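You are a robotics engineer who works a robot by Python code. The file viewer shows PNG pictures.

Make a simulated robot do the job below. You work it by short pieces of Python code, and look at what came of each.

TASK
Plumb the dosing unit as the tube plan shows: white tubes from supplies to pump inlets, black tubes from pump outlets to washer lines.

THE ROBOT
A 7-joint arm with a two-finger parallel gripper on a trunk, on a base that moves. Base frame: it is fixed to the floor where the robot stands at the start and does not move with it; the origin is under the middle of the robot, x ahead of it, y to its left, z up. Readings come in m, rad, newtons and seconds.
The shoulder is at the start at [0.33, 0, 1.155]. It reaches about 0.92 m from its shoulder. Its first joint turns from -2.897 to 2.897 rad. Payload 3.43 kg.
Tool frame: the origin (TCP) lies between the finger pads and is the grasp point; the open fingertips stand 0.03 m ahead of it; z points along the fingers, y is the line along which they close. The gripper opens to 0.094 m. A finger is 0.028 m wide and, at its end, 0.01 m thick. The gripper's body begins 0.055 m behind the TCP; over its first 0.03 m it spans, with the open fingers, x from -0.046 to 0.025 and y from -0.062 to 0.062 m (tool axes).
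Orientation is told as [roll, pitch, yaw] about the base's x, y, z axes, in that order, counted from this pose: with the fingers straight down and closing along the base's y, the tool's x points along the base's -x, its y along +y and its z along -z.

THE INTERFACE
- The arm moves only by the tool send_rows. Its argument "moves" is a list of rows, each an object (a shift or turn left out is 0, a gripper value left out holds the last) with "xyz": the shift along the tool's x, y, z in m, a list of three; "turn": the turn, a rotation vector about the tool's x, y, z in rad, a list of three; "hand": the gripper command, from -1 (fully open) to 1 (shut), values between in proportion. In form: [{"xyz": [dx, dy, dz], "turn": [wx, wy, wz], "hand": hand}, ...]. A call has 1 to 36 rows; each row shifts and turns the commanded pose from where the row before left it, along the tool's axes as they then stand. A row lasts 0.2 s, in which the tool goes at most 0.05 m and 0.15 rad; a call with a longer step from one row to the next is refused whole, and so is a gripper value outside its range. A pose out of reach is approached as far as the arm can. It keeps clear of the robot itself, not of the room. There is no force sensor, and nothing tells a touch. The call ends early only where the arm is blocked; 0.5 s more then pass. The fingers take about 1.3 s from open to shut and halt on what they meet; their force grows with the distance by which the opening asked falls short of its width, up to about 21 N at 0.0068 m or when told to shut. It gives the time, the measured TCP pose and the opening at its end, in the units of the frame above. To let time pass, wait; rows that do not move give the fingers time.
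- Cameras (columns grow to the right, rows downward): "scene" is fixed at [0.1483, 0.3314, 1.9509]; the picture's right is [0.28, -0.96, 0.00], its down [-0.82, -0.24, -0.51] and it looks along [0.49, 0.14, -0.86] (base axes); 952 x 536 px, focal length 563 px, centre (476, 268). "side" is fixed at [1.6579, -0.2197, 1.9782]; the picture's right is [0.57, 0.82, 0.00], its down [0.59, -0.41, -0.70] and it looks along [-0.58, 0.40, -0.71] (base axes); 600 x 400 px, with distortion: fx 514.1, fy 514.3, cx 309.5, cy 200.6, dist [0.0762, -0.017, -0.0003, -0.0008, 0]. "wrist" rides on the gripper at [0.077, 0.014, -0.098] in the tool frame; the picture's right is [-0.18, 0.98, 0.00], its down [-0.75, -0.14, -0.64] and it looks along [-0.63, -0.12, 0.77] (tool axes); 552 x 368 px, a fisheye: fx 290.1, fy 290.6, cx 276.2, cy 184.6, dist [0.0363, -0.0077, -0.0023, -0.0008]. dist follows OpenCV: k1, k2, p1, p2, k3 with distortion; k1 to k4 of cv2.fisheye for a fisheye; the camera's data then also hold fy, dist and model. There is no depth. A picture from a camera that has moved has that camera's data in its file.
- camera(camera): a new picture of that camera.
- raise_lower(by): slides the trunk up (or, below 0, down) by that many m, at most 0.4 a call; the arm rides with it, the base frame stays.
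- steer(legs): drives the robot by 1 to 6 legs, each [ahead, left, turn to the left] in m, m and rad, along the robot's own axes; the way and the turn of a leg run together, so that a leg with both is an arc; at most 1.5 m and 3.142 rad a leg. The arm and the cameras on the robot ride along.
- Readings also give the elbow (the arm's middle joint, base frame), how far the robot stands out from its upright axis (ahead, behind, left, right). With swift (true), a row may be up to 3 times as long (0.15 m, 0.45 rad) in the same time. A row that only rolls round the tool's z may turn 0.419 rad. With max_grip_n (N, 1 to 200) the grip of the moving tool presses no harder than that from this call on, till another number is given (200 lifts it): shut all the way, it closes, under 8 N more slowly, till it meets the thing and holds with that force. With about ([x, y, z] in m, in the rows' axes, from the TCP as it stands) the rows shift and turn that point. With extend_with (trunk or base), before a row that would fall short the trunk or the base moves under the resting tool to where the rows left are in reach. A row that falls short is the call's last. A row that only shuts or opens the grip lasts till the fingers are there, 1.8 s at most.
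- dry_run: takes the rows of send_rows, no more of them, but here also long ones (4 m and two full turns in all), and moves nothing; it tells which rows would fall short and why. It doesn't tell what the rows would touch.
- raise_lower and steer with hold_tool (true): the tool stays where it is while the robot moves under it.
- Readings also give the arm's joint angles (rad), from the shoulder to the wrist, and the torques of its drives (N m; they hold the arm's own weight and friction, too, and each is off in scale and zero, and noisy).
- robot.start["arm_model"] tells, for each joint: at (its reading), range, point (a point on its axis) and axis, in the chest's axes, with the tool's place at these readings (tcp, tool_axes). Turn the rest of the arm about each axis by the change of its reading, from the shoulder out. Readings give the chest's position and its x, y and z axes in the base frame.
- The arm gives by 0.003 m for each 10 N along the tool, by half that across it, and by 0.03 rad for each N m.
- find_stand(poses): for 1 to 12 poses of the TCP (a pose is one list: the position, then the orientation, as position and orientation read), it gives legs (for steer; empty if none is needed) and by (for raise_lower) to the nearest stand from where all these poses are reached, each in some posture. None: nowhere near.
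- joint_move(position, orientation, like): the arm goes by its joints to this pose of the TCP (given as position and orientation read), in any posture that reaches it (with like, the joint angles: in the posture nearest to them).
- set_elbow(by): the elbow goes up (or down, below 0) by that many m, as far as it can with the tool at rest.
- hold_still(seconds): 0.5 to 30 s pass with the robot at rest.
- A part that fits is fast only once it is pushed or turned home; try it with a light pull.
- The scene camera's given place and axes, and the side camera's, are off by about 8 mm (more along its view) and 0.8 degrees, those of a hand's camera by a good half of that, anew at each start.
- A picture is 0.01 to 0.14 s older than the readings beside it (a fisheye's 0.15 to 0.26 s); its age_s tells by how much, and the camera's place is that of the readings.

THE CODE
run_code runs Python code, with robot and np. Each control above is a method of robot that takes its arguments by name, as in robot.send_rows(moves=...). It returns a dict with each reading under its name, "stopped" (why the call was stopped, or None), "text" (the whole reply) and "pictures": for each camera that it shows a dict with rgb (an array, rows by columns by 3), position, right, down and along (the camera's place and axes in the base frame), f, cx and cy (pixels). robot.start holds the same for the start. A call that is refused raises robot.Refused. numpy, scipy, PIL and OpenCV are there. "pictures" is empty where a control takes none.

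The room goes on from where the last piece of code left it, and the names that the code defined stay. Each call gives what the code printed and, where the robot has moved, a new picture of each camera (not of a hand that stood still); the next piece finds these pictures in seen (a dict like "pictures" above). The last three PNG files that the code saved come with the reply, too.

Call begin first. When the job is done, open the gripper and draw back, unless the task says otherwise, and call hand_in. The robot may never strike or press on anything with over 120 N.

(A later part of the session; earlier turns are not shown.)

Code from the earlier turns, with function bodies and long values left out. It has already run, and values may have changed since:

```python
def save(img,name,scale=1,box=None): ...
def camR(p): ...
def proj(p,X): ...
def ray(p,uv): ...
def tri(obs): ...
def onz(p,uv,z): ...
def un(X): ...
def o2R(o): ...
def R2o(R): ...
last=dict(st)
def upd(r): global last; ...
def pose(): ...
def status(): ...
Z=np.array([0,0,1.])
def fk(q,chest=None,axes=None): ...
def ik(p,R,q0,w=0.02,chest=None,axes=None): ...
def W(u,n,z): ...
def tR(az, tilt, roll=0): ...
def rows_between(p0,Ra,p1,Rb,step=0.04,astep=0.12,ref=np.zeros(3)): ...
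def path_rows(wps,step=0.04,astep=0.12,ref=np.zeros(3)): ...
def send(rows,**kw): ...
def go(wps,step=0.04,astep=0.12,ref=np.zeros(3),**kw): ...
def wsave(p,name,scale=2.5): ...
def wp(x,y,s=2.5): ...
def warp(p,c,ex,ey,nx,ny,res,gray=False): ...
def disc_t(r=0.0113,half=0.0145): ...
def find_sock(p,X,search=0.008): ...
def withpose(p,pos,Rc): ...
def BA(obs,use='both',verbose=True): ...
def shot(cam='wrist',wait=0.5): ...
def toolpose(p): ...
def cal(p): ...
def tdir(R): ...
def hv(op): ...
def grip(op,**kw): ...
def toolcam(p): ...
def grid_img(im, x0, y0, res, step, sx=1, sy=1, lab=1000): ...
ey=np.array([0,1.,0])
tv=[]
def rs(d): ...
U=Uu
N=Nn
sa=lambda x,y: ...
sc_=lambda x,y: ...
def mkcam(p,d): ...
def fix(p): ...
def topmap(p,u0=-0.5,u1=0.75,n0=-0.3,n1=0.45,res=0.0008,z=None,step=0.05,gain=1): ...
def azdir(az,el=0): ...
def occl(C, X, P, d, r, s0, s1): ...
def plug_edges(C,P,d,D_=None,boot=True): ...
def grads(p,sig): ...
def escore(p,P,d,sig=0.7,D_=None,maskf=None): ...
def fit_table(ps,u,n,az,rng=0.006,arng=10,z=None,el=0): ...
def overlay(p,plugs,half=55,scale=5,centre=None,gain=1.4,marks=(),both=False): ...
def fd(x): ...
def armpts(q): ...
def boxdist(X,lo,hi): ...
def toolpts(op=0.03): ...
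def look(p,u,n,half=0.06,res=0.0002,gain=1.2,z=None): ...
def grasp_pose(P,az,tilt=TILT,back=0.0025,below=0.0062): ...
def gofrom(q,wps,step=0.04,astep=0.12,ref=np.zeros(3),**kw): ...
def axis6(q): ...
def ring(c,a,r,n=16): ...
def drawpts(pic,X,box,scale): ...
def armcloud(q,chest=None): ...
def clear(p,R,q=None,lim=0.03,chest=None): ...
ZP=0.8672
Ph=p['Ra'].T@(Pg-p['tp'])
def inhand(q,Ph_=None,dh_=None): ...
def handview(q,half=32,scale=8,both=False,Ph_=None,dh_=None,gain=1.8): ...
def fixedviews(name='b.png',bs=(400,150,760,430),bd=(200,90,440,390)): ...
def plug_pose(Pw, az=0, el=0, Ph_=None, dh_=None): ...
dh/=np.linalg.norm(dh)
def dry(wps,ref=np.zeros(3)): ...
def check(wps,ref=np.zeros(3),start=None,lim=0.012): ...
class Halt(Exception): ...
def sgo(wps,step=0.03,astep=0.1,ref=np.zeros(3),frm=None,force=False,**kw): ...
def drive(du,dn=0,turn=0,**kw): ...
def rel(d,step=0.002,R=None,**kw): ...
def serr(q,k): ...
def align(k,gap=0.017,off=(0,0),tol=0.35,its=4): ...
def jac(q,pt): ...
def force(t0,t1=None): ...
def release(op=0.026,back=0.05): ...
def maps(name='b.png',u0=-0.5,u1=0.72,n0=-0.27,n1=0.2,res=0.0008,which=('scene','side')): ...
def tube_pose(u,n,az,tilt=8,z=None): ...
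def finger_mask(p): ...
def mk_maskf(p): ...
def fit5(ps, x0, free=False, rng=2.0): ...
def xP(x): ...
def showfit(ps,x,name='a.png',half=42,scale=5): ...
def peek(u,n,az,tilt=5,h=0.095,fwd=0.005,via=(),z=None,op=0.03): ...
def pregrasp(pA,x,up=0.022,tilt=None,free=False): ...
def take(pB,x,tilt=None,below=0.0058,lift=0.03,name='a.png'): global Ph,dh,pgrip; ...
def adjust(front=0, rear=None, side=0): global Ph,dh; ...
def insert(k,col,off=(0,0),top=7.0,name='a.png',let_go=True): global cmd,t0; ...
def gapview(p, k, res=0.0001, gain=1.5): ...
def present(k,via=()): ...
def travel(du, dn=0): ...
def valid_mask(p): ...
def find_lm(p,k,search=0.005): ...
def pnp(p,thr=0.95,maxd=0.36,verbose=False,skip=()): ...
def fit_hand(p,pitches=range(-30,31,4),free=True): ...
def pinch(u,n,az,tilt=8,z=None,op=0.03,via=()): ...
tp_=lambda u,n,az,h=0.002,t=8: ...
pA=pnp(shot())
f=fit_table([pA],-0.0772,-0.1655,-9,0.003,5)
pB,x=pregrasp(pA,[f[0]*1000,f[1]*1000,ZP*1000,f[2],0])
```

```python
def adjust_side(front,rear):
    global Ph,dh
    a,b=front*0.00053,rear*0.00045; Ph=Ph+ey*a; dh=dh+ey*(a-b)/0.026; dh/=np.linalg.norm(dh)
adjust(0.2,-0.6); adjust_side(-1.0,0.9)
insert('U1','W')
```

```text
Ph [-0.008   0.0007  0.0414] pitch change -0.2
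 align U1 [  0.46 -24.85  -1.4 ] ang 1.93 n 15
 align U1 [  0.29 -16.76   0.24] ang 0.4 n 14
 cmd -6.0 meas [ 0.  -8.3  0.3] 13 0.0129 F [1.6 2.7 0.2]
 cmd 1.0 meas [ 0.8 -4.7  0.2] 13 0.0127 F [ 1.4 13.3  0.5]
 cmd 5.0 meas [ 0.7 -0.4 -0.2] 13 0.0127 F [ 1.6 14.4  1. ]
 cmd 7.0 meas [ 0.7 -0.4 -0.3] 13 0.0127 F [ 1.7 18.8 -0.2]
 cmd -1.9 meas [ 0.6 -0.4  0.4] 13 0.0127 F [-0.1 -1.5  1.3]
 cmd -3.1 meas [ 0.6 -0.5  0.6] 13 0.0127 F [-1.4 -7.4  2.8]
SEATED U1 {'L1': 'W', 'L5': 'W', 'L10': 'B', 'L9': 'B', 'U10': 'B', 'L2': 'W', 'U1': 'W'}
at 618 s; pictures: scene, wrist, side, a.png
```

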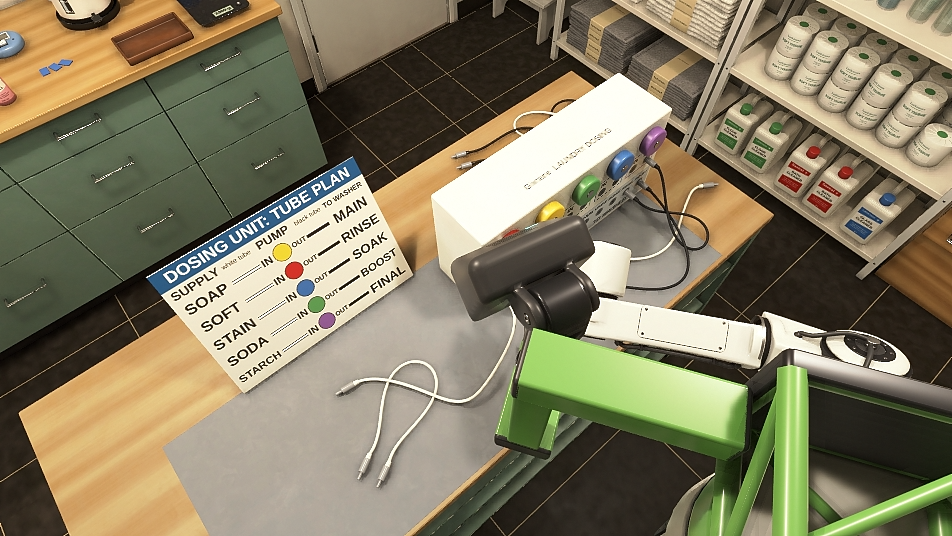

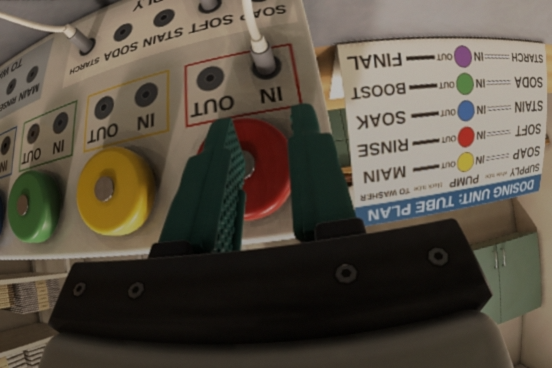

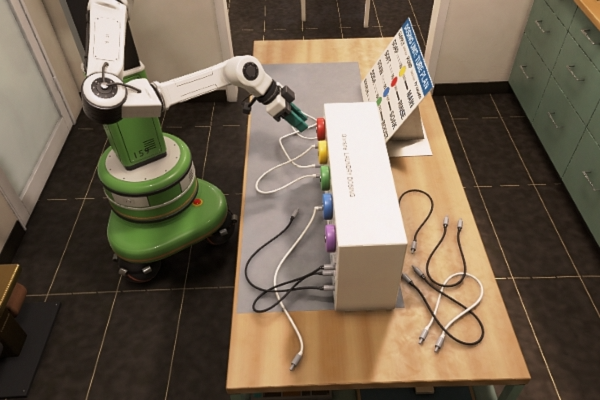

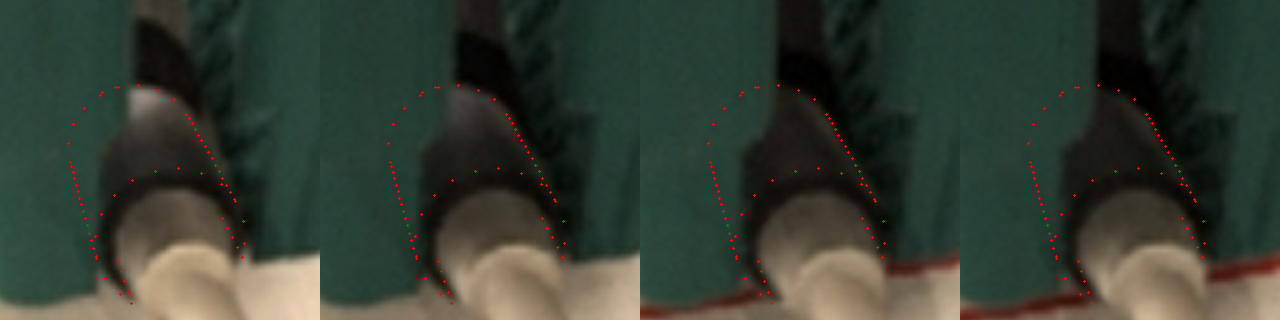

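```python
travel(-0.28); status()
pA=peek(-0.368,-0.137,122); f=fit_table([pA],-0.368,-0.137,122,0.0075,10); print(f); save(look(pA,-0.35,-0.11,0.06,0.00025),'b.png')
pB,x=pregrasp(pA,[f[0]*1000,f[1]*1000,ZP*1000,f[2],0]); status()
```

```text
t 621.5 un [-0.2635 -0.1387  1.0714] o [-0.003, -0.344, 1.013] open 0.0263 q [ 0.61  1.32 -1.97  2.3   0.87 -1.21  0.82] elbow [-0.109  -0.5153  1.3025] chest [-0.464  -0.5324  1.4077]
(np.float64(-0.3683222194620429), np.float64(-0.13997205795219084), np.float64(117.59497869248642), np.float64(0.1567269554486003))
fit2 [-368.2 -140.2  867.3  117.5    0.5] 0.162
t 630.4 un [-0.3394 -0.1255  0.9147] o [0.003, -0.703, 3.06] open 0.0294 q [ 0.08  1.24 -2.03  1.41  2.05 -1.21 -1.9 ] elbow [-0.1743 -0.3406  1.2758] chest [-0.4639 -0.5321  1.4081]
at 630 s; pictures: scene, wrist, side, b.png, a.png
```

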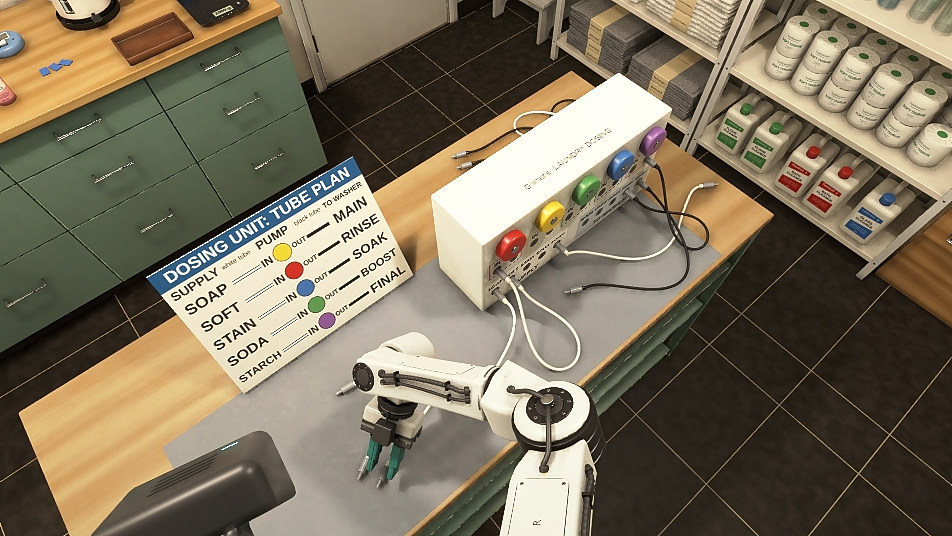

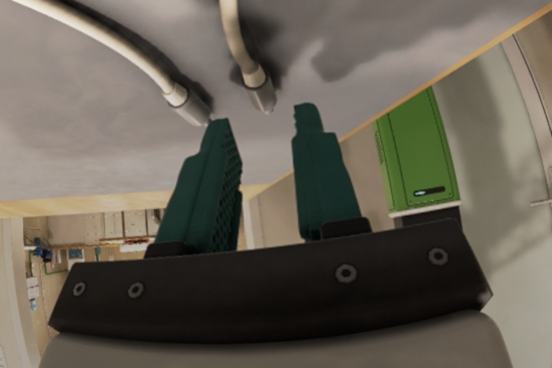

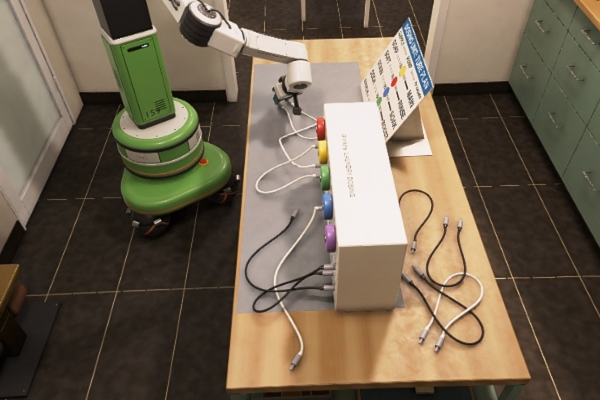

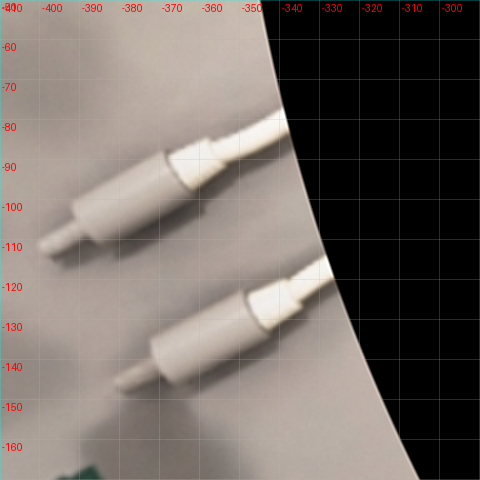

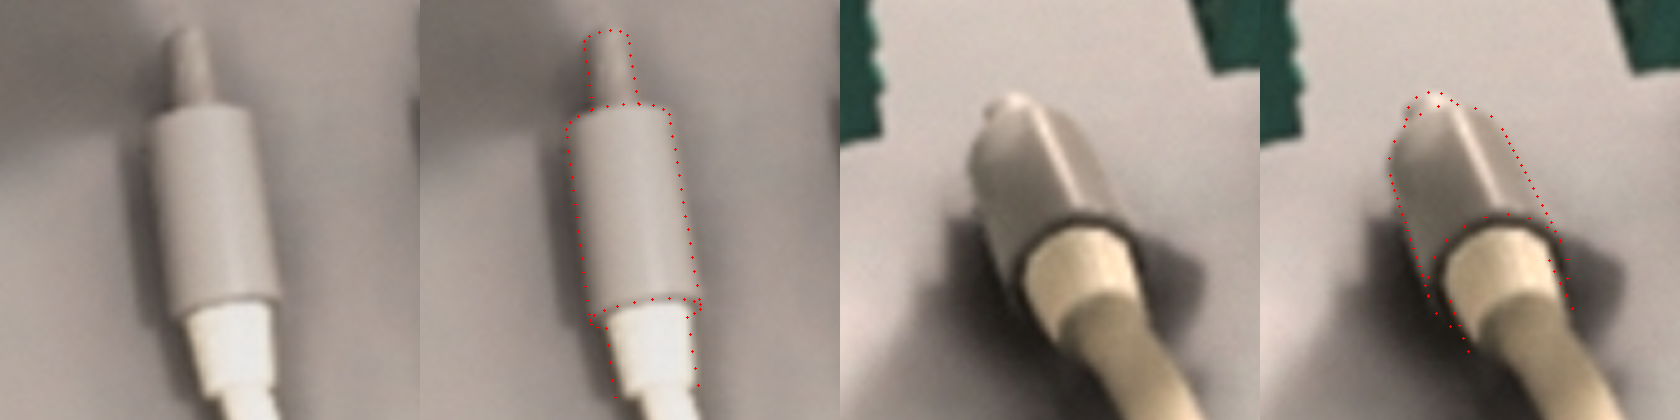

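```python
p=take(pB,x,below=0.0062,name='b.png')
sgo([plug_pose(W(-0.45,-0.155,0.90),105,0)],step=0.012,astep=0.07,ref=Ph); drive(-0.10)
sgo([plug_pose(W(-0.50,-0.11,1.05),50,0),plug_pose(W(-0.40,-0.10,1.2),0,12)],step=0.015,astep=0.07,ref=Ph); status()
```

```text
Ph [-0.0078  0.0004  0.039 ] dh [-0.7678 -0.0027  0.6407]
opening 0.0126
t 645.1 un [-0.3972 -0.1365  1.218 ] o [0.002, -0.904, 1.011] open 0.0126 q [ 0.72  1.65 -2.1   2.56  0.17 -0.82  1.44] elbow [-0.1926 -0.554   1.421 ] chest [-0.564  -0.5299  1.4116]
at 645 s; pictures: scene, wrist, side, b.png
```

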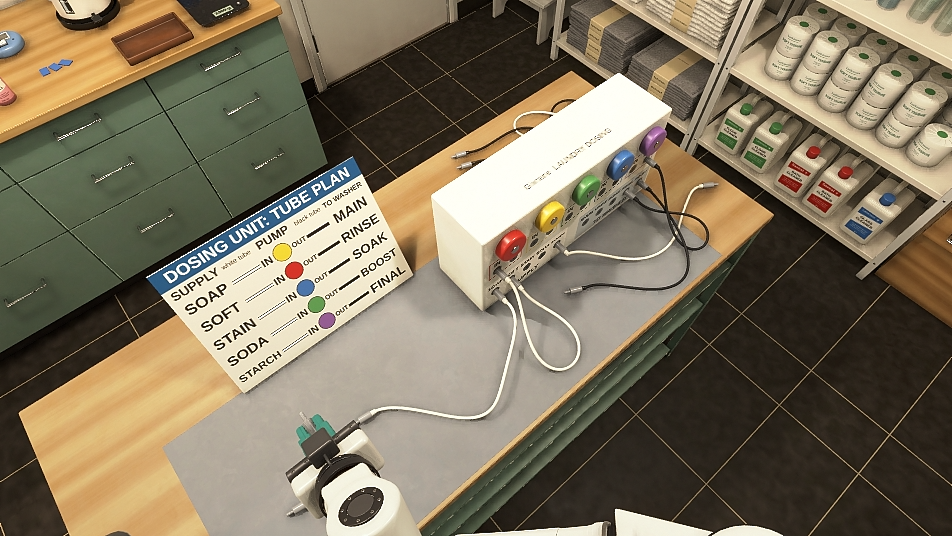

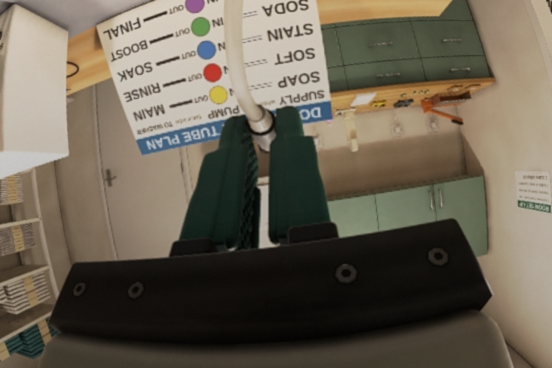

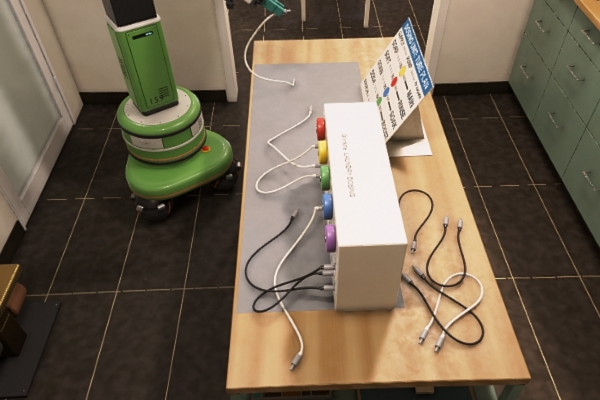

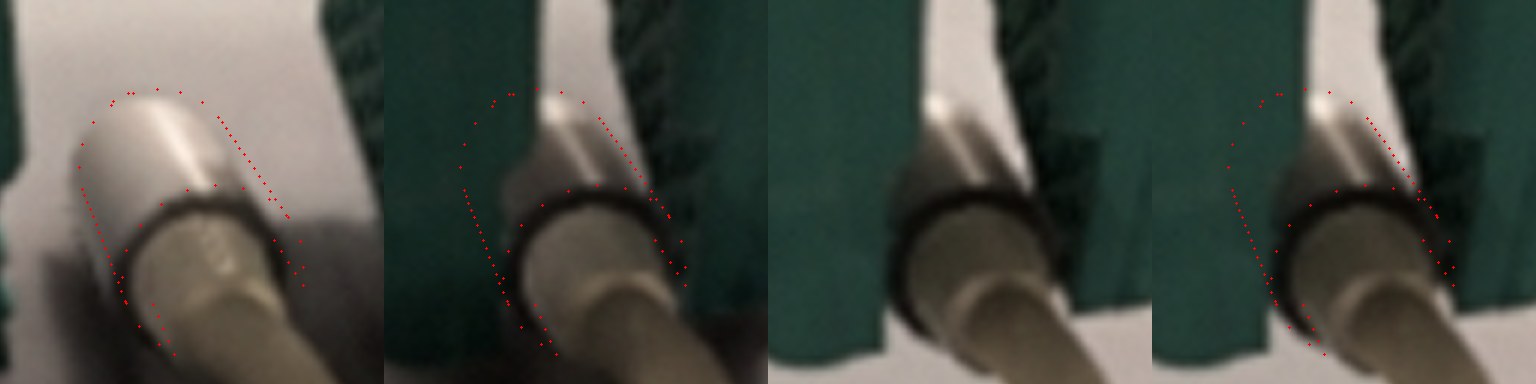

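```python
sgo([plug_pose(W(-0.28,-0.14,1.12),0,0)],step=0.015,astep=0.07,ref=Ph)
drive(0.20); drive(0.20); status()
p=present('L3',via=[plug_pose(W(0.17,-0.13,1.02),0,0),plug_pose(W(0.15,-0.09,0.96),0,0)])
```

```text
t 652.9 un [ 0.117  -0.1717  1.1453] o [-0.002, -0.694, 1.009] open 0.0126 q [ 0.79  1.82 -2.25  2.32  0.38 -0.44  1.26] elbow [ 0.1979 -0.5869  1.4745] chest [-0.1669 -0.5328  1.4061]
pnp 8 [-0.5  0.2 -0.1 -0.3  0.1  1. ] rms 0.06
t 658.8 un [ 0.1228 -0.0547  0.9408] o [-0.004, -0.694, 1.009] open 0.0126 q [ 0.48  1.27 -2.3   1.66  0.3  -0.4   1.14] elbow [ 0.1749 -0.4752  1.2737] chest [-0.168  -0.5338  1.4049]
at 659 s; pictures: scene, wrist, side, a.png
```

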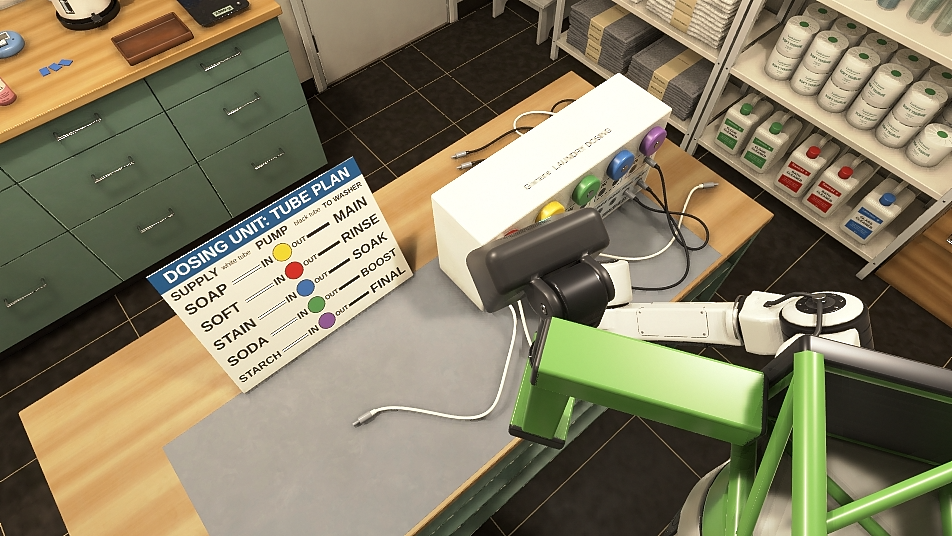

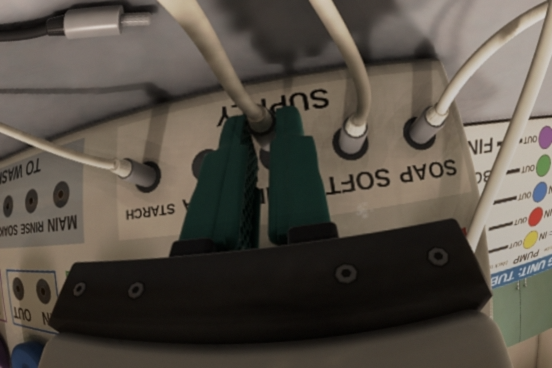

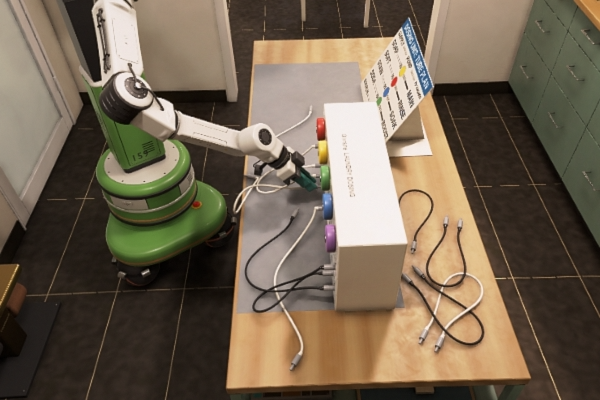

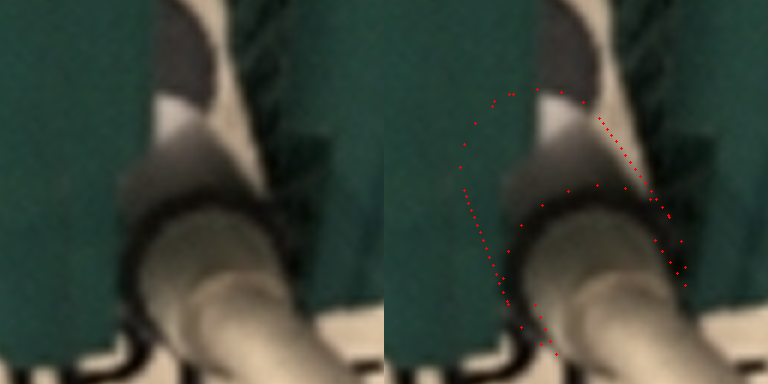

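```python
adjust(-0.5,-1.0)
insert('L3','W')
sgo([(W(0.10,-0.17,1.06),tR(0,3))]); p=pnp(shot()); save(look(p,0.08,-0.14,0.14,0.00035),'b.png')
drive(0.40); status()
```

```text
Ph [-0.0077  0.0007  0.0392] pitch change -0.6
 align L3 [  0.   -24.83  -1.3 ] ang 0.72 n 8
 align L3 [ -0.2  -17.16   0.23] ang 0.11 n 9
 cmd -6.0 meas [ 0.2 -8.3  0.9] 10 0.0126 F [ 0.7  6.9 -1.7]
 cmd 1.0 meas [ 0.3 -6.  -0.1] 8 0.0126 F [ 2.5 15.7 -2. ]
 cmd 5.0 meas [ 0.3 -1.8 -0.2] 8 0.0126 F [ 3.8 16.5 -1. ]
 cmd 7.0 meas [ 0.3 -1.9 -0.2] 8 0.0126 F [ 3.6 19.8 -1.2]
 cmd 9.0 meas [ 0.3 -0.8 -0.5] 8 0.0126 F [ 3.9 25.5 -2.5]
 cmd -2.3 meas [ 0.2 -1.  -0.3] 8 0.0126 F [ 1.  -2.6 -0.1]
SEATED L3 {'L1': 'W', 'L5': 'W', 'L10': 'B', 'L9': 'B', 'U10': 'B', 'L2': 'W', 'U1': 'W', 'L3': 'W'}
t 678.5 un [ 0.5021 -0.171   1.0613] o [0.004, -0.055, 1.011] open 0.0256 q [ 0.38  1.84 -2.25  2.13  1.39 -0.82  0.74] elbow [ 0.5875 -0.4369  1.4838] chest [ 0.2339 -0.5335  1.4081]
at 679 s; pictures: scene, wrist, side, a.png, b.png
```

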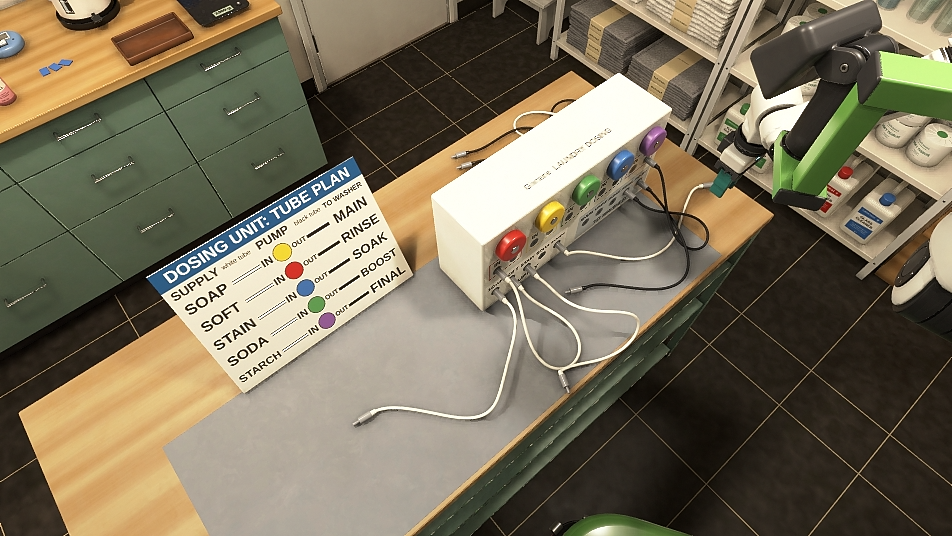

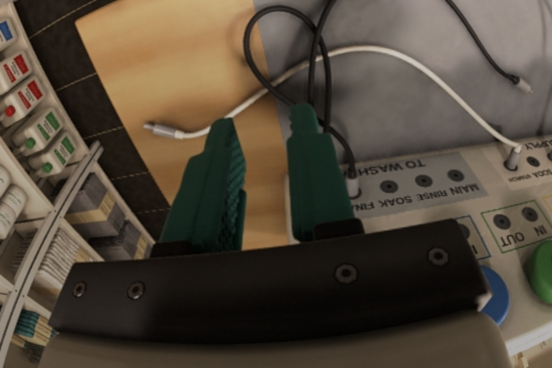

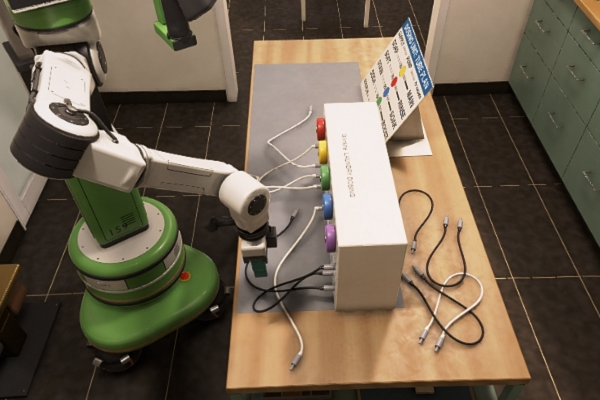

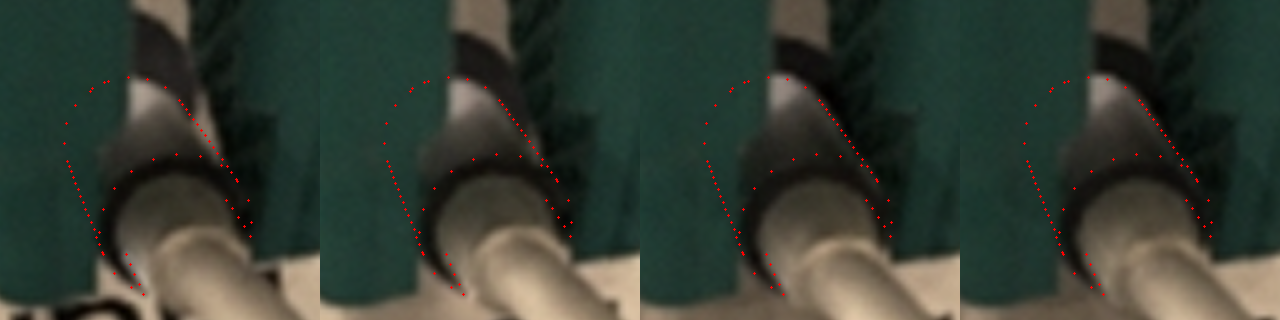

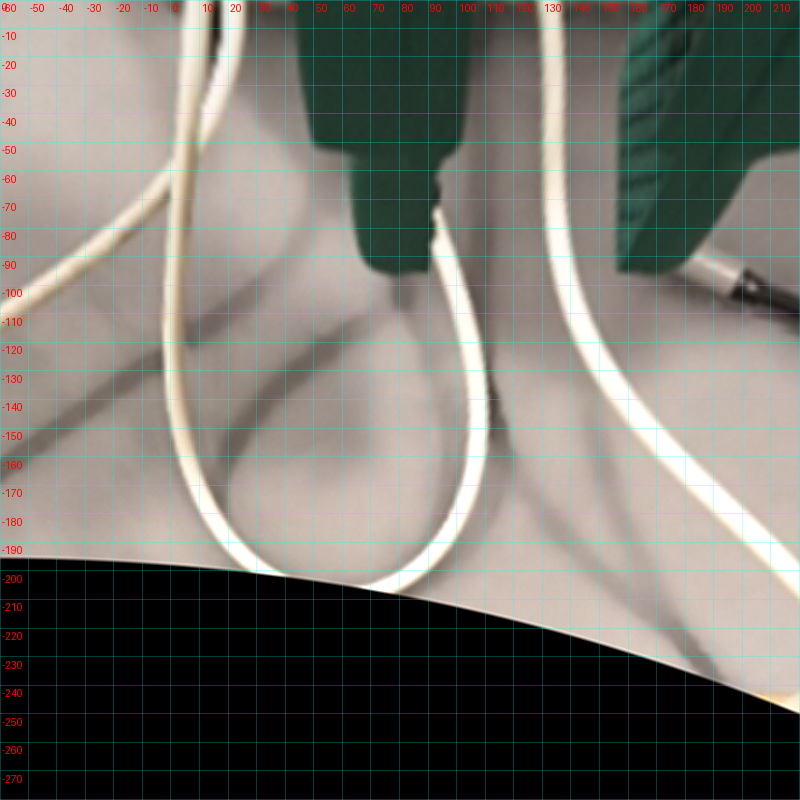

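```python
def floormap(p,z=0.0):
    im=warp(p,W(0.55,-0.8,z),U,-N,800,560,0.003)
    xs=(np.arange(800)-399.5)*0.003; ys=(np.arange(560)-279.5)*0.003; X=W(0.55,-0.8,z)+xs[None,:,None]*U-ys[:,None,None]*N
    im[((X-p['position'])@p['along'])<0]=0
    return grid_img(im*1.5,0.55,-0.8,0.003,0.2,1,-1)
save(np.hstack([floormap(cal(tv[0])),floormap(fix(shot('side',0)))]),'a.png')
print(last['robot x, y, heading'],un(np.array(last['robot x, y, heading'])*[1,1,0]),last['stands out'])
```

```text
[0.2569, -0.0926, 0.01] [-0.0469 -0.7123  0.    ] [0.804, 0.45, 0.328, 0.325]
at 679 s; pictures: a.png
```

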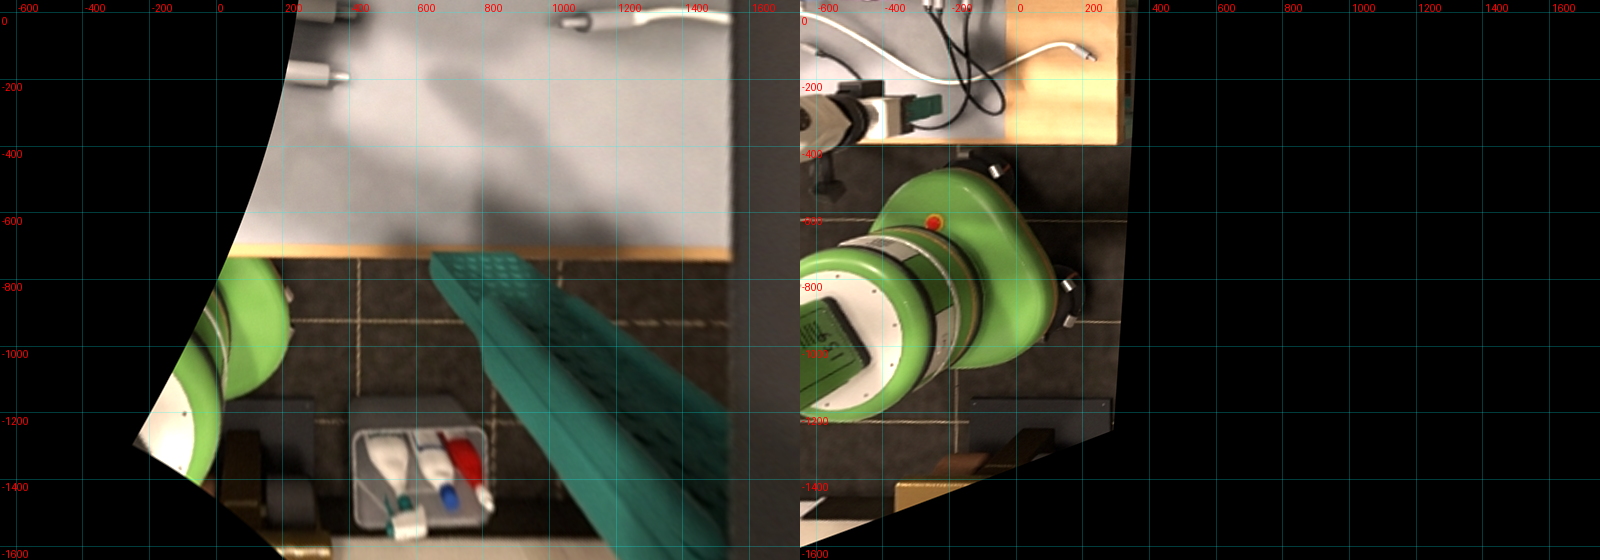

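```python
def base_un(): 
    b=last['robot x, y, heading']; c=un(np.array([b[0],b[1],0])); return np.array([c[0],c[1],np.degrees(b[2])])
sgo([(W(0.56,-0.27,1.24),tR(-35,15))]); status()
drive(0.60,0.0); print(base_un())
upd(robot.steer(legs=[[0,0,0.35]])); drive(0.06,0.04); upd(robot.steer(legs=[[0,0,0.35]])); drive(0.05,0.04); print(base_un())
upd(robot.steer(legs=[[0,0,0.29]])); drive(0.04,0.05); print(base_un(),last['stands out']); status()
```

```text
t 680.7 un [ 0.559  -0.2697  1.2406] o [0.002, -0.266, 0.395] open 0.0256 q [ 1.    1.89 -1.67  2.46  1.45 -1.14  1.13] elbow [ 0.5684 -0.6465  1.5196] chest [ 0.2329 -0.5345  1.4059]
[ 0.5618 -0.7142  0.6875]
[ 0.6692 -0.6337 40.3935]
[ 0.707  -0.5825 57.0093] [0.779, 0.45, 0.34, 0.354]
t 694.1 un [0.6707 0.1644 1.2396] o [0.001, -0.264, 1.39] open 0.0256 q [ 1.    1.89 -1.67  2.46  1.45 -1.14  1.13] elbow [ 0.9895 -0.0302  1.5192] chest [ 0.7126 -0.2527  1.4059]
at 694 s; pictures: scene, wrist, side
```

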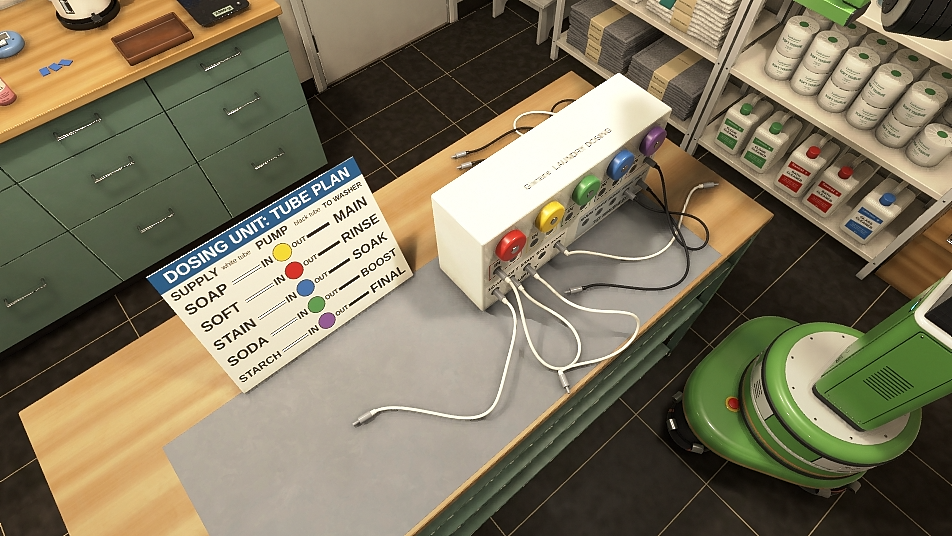

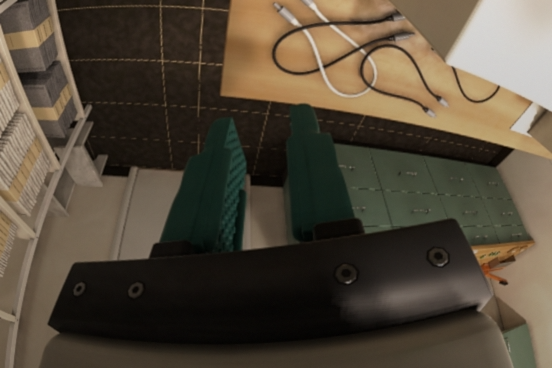

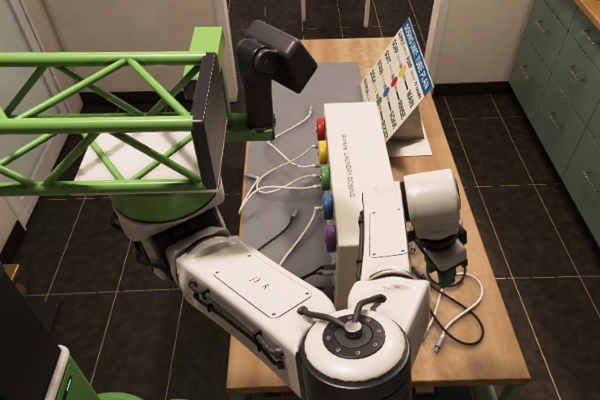

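```python
sgo([(W(0.62,0.27,1.15),tR(50,0)),(W(0.53,0.29,1.04),tR(80,0))]); status(); p1=pnp(shot()); 
sgo([(W(0.42,0.30,1.04),tR(85,0))]); status(); p2=pnp(shot())
f_=lambda p,u,w:grid_img(warp(p,W(u,0.28,0.864),U,-N,w,650,0.0004)*1.2,u,0.28,0.0004,0.02,1,-1)
save(np.hstack([f_(p2,0.33,850),f_(p1,0.52,700)]),'a.png')
```

```text
t 697.0 un [0.5304 0.289  1.0409] o [0.004, 0.001, 2.408] open 0.0256 q [ 0.3   1.52 -1.96  1.58  1.51 -1.18 -0.1 ] elbow [0.7935 0.1098 1.3744] chest [ 0.7124 -0.2526  1.4084]
t 698.7 un [0.4183 0.2999 1.0401] o [0.0, -0.005, 2.489] open 0.0256 q [ 0.02  1.49 -1.91  1.31  1.58 -1.22 -0.19] elbow [0.6909 0.1179 1.359 ] chest [ 0.7121 -0.2529  1.3983]
at 699 s; pictures: scene, wrist, side, a.png
```

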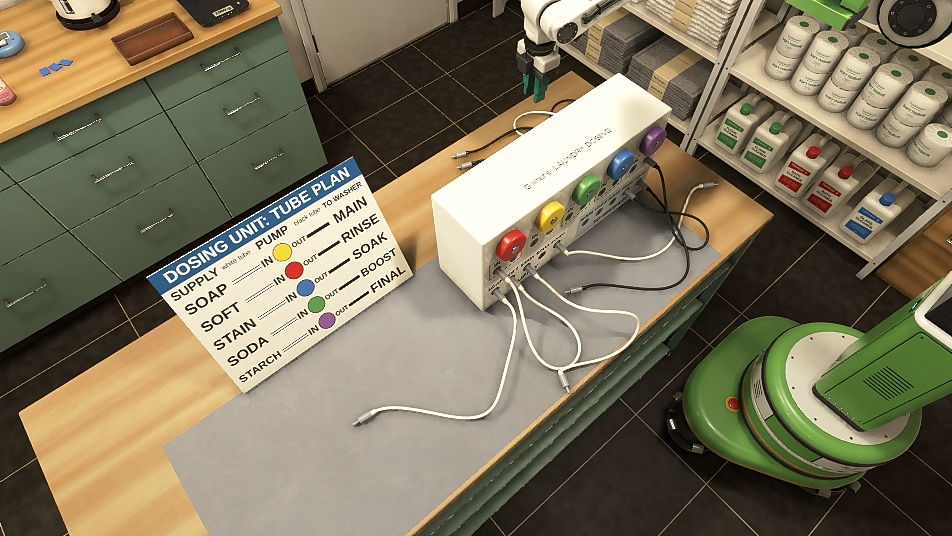

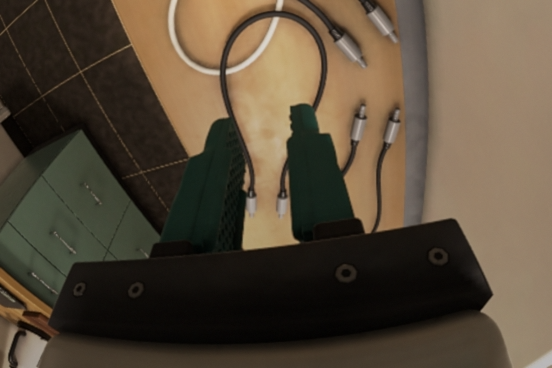

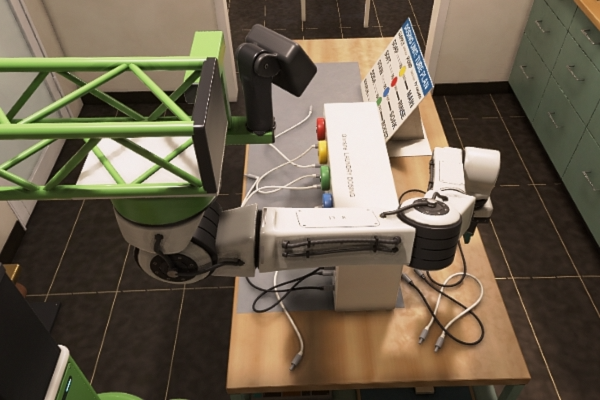

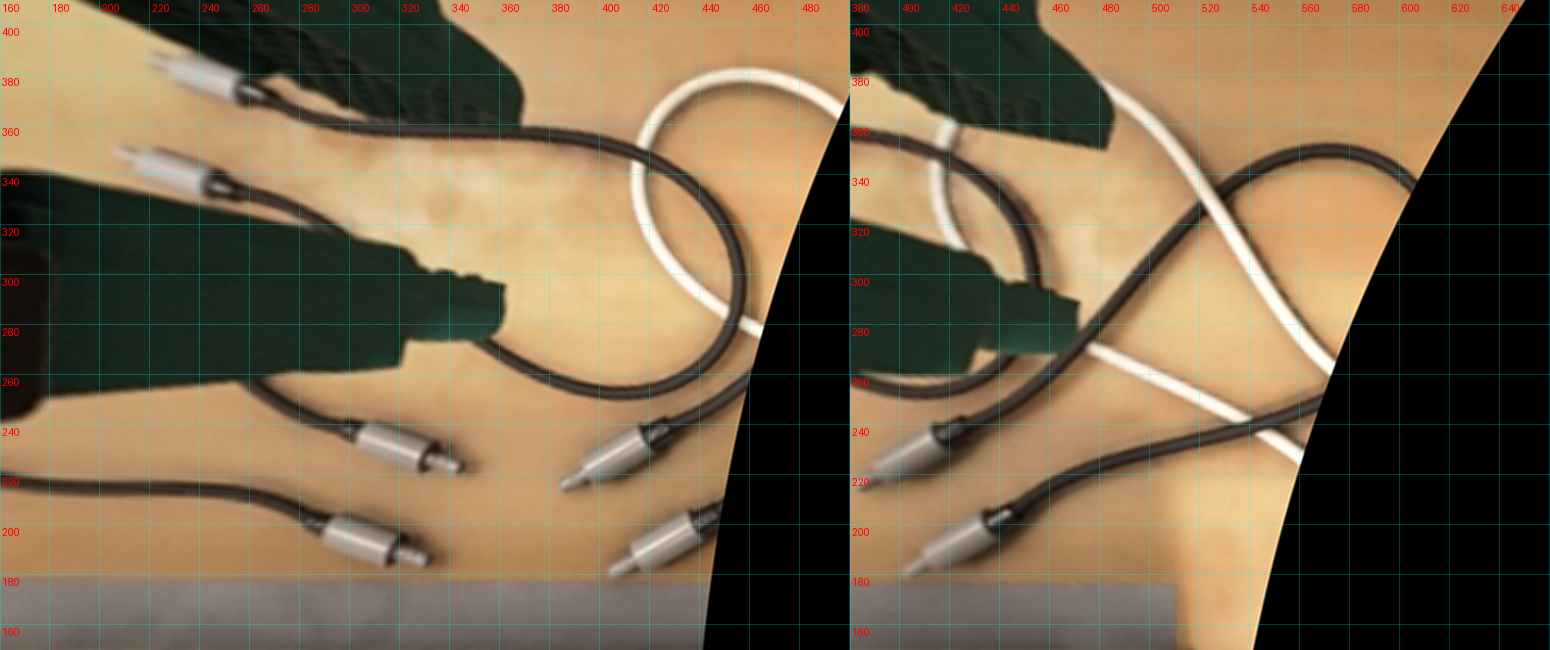

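```python
def survey(P_,az,cands,tilt=40,qs=None):
    gp,gR=grasp_pose(P_,az,tilt)
    for cu,cn,cz in cands:
        ch=W(cu,cn,cz)
        for q0 in (qs or [last['joint angles']]):
            q,e=ik(gp,gR,q0,0.05,ch); print((cu,cn,cz),'err',round(e,3),q.round(2),'elbow',un(fk(q,ch)[2][3]).round(2),clear(gp,gR,q,0.05,ch))
survey(W(0.219,0.347,ZP),73,[(0.71,-0.21,1.41),(0.64,-0.21,1.41),(0.56,-0.21,1.41),(0.71,-0.21,1.33),(0.64,-0.21,1.33)])
survey(W(0.415,0.187,ZP),120,[(0.71,-0.21,1.41),(0.64,-0.21,1.41)])
```

```text
(0.71, -0.21, 1.41) err 0.004 [-0.29  1.06 -1.74  0.74  1.56 -0.41 -0.34] elbow [0.59 0.09 1.22] {'unit-fore': 0.0, 'unit-elbow': 0.047, 'table-cam': 0.034}
(0.64, -0.21, 1.41) err 0.002 [ 0.01  1.03 -1.81  1.06  1.28 -0.43 -0.15] elbow [0.61 0.1  1.21] {'unit-fore': 0.0, 'table-cam': 0.034}
(0.56, -0.21, 1.41) err 0.002 [ 0.26  1.01 -1.86  1.26  1.22 -0.48 -0.21] elbow [0.61 0.1  1.2 ] {'unit-fore': 0.0, 'unit-elbow': 0.049, 'table-cam': 0.034}
(0.71, -0.21, 1.33) err 0.002 [-0.1   1.14 -1.76  1.11  1.22 -0.53  0.04] elbow [0.64 0.12 1.17] {'unit-fore': 0.0, 'table-cam': 0.034}
(0.64, -0.21, 1.33) err 0.002 [ 0.13  1.1  -1.76  1.32  1.12 -0.6   0.03] elbow [0.65 0.12 1.15] {'unit-fore': 0.0, 'table-cam': 0.034}
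(0.71, -0.21, 1.41) err 0.002 [ 0.42  1.01 -1.85  1.46  1.7  -0.92 -1.22] elbow [0.8  0.09 1.2 ] {'unit-body': 0.011, 'table-cam': 0.034}
(0.64, -0.21, 1.41) err 0.002 [ 0.59  1.03 -1.91  1.53  1.72 -0.96 -1.31] elbow [0.79 0.07 1.21] {'unit-body': 0.011, 'table-cam': 0.034}
at 699 s; pictures: none, as the robot has not moved
```

```python
f=fit_table([p1,p2],0.413,0.188,120,0.0045,5); print(f)
x=np.array([f[0]*1000,f[1]*1000,ZP*1000,f[2],0]); showfit([p1,p2],x,'b.png')
gp,gR=grasp_pose(xP(x)[0],x[3]+4)
w=[(W(0.50,0.28,1.02),tR(110,20)),(gp+Z*0.06+N*0.03+U*0.03,gR),(gp+Z*0.022,gR)]; print(check(w,lim=0.03))
grip(0.03); sgo(w[:2]); status(); print(clear(*pose(),last['joint angles']))
sgo(w[2:],step=0.015); pB=pnp(shot()); status(); print(clear(*pose(),last['joint angles']))
x,sc=fit5([p2,pB],x); print(x,sc); showfit([p2,pB],x)
```

```text
(np.float64(0.4169560842202914), np.float64(0.18853193848389907), np.float64(119.55510388913822), np.float64(0.1615789280625219))
('every row is in reach', {'unit-body': 0.017}, array([ 0.319 ,  1.072 , -1.7356,  1.3044,  1.8262, -1.0502, -1.3613]))
t 702.3 un [0.4738 0.2369 0.9518] o [-0.003, -0.693, -3.115] open 0.0295 q [ 0.35  1.13 -1.71  1.28  1.89 -1.12 -1.41] elbow [0.7939 0.0707 1.2415] chest [ 0.712  -0.2528  1.4053]
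{}
t 704.0 un [0.444  0.2069 0.9164] o [0.0, -0.701, -3.117] open 0.0295 q [ 0.31  1.07 -1.75  1.28  1.85 -1.04 -1.39] elbow [0.774  0.0624 1.227 ] chest [ 0.7109 -0.2528  1.4077]
{'unit-body': 0.017}
[416.8749 188.8302 867.6968 119.083    0.2117] 0.17396248023020525
at 704 s; pictures: scene, wrist, side, b.png, a.png
```

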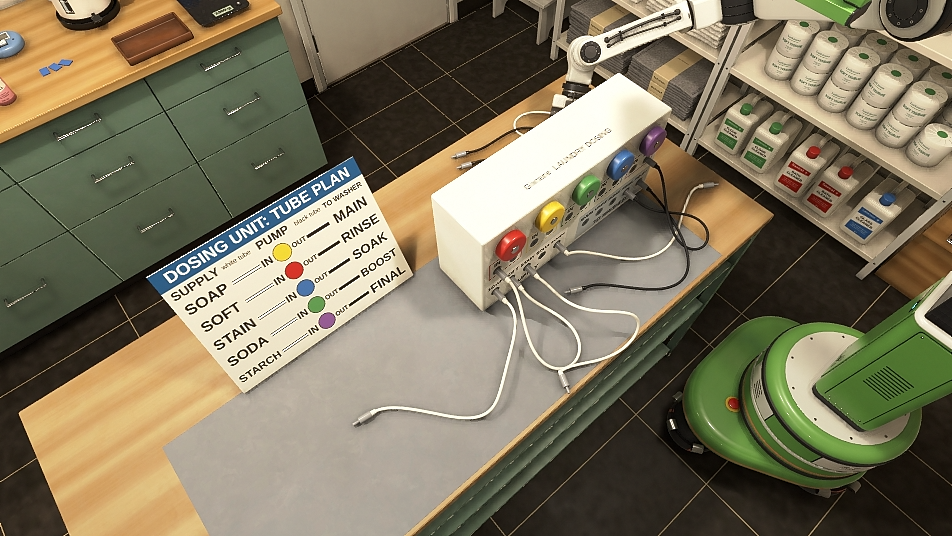

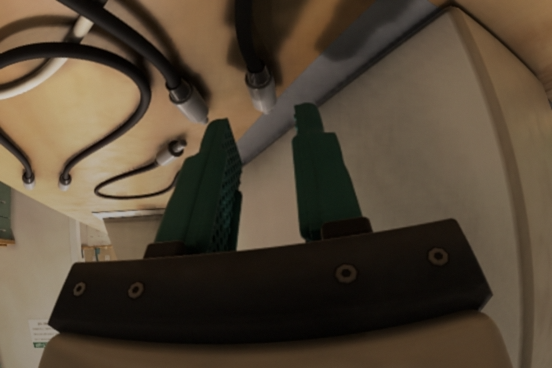

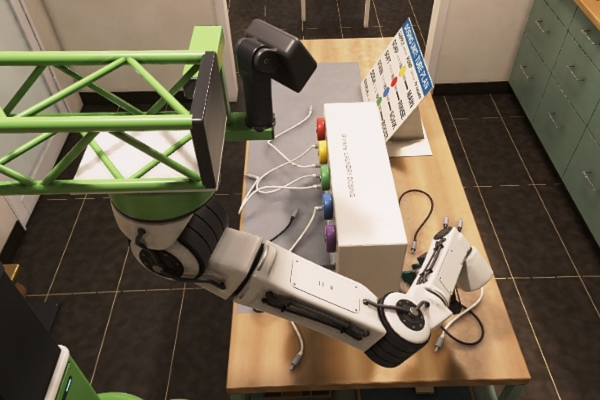

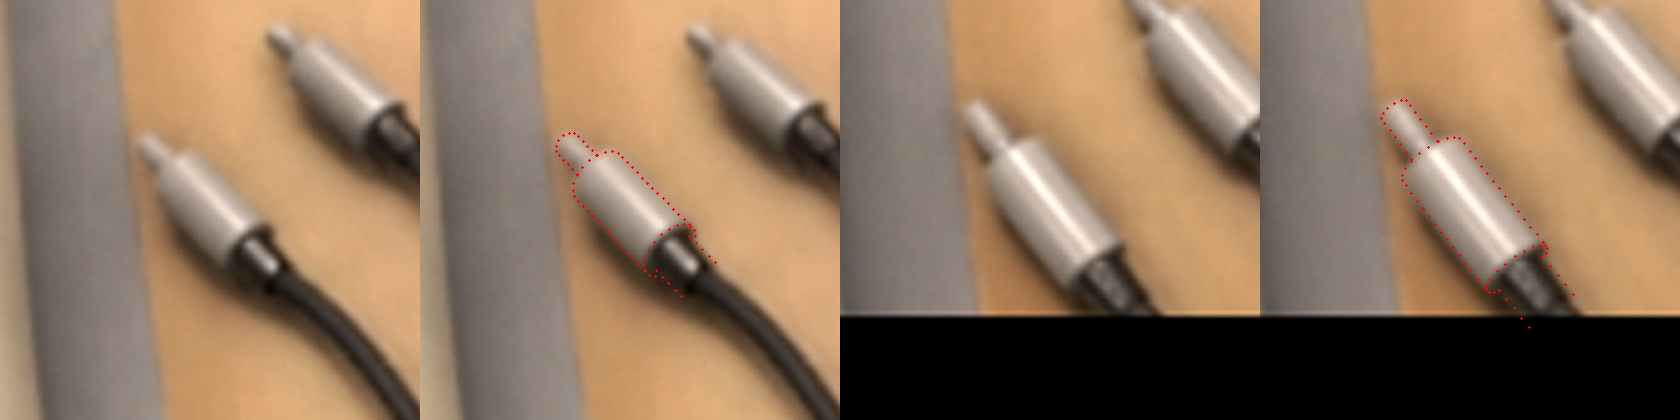

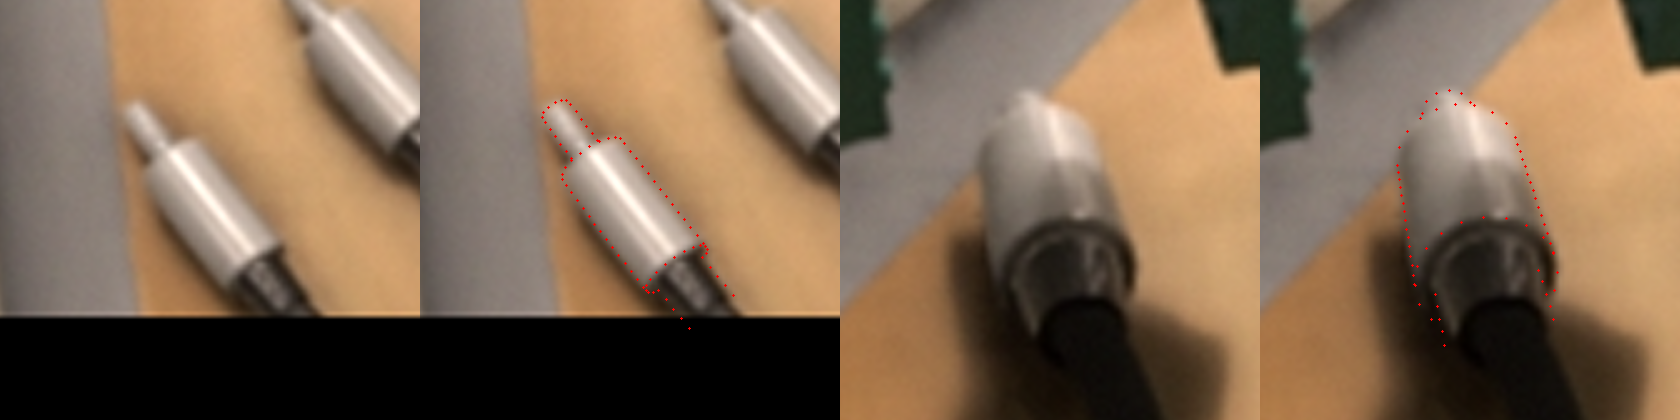

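```python
x[3]=120.5; x[2]=867.4
p=take(pB,x,below=0.0062,name='b.png')
sgo([plug_pose(W(0.46,0.24,0.95),115,0),plug_pose(W(0.56,0.27,1.08),70,0),plug_pose(W(0.61,0.28,1.22),30,12)],step=0.015,astep=0.06,ref=Ph); status()
fixedviews('a.png',bs=(430,0,700,220),bd=(340,170,540,400))
```

```text
Ph [-0.0073  0.001   0.041 ] dh [-0.7697  0.0027  0.6384]
opening 0.0126
t 716.6 un [0.6282 0.2508 1.2421] o [0.004, -0.902, 1.533] open 0.0126 q [ 1.05  1.24 -1.67  2.4   0.6  -1.13  0.9 ] elbow [ 0.9952 -0.0475  1.2796] chest [ 0.7118 -0.2526  1.4086]
at 717 s; pictures: scene, wrist, side, b.png, a.png
```

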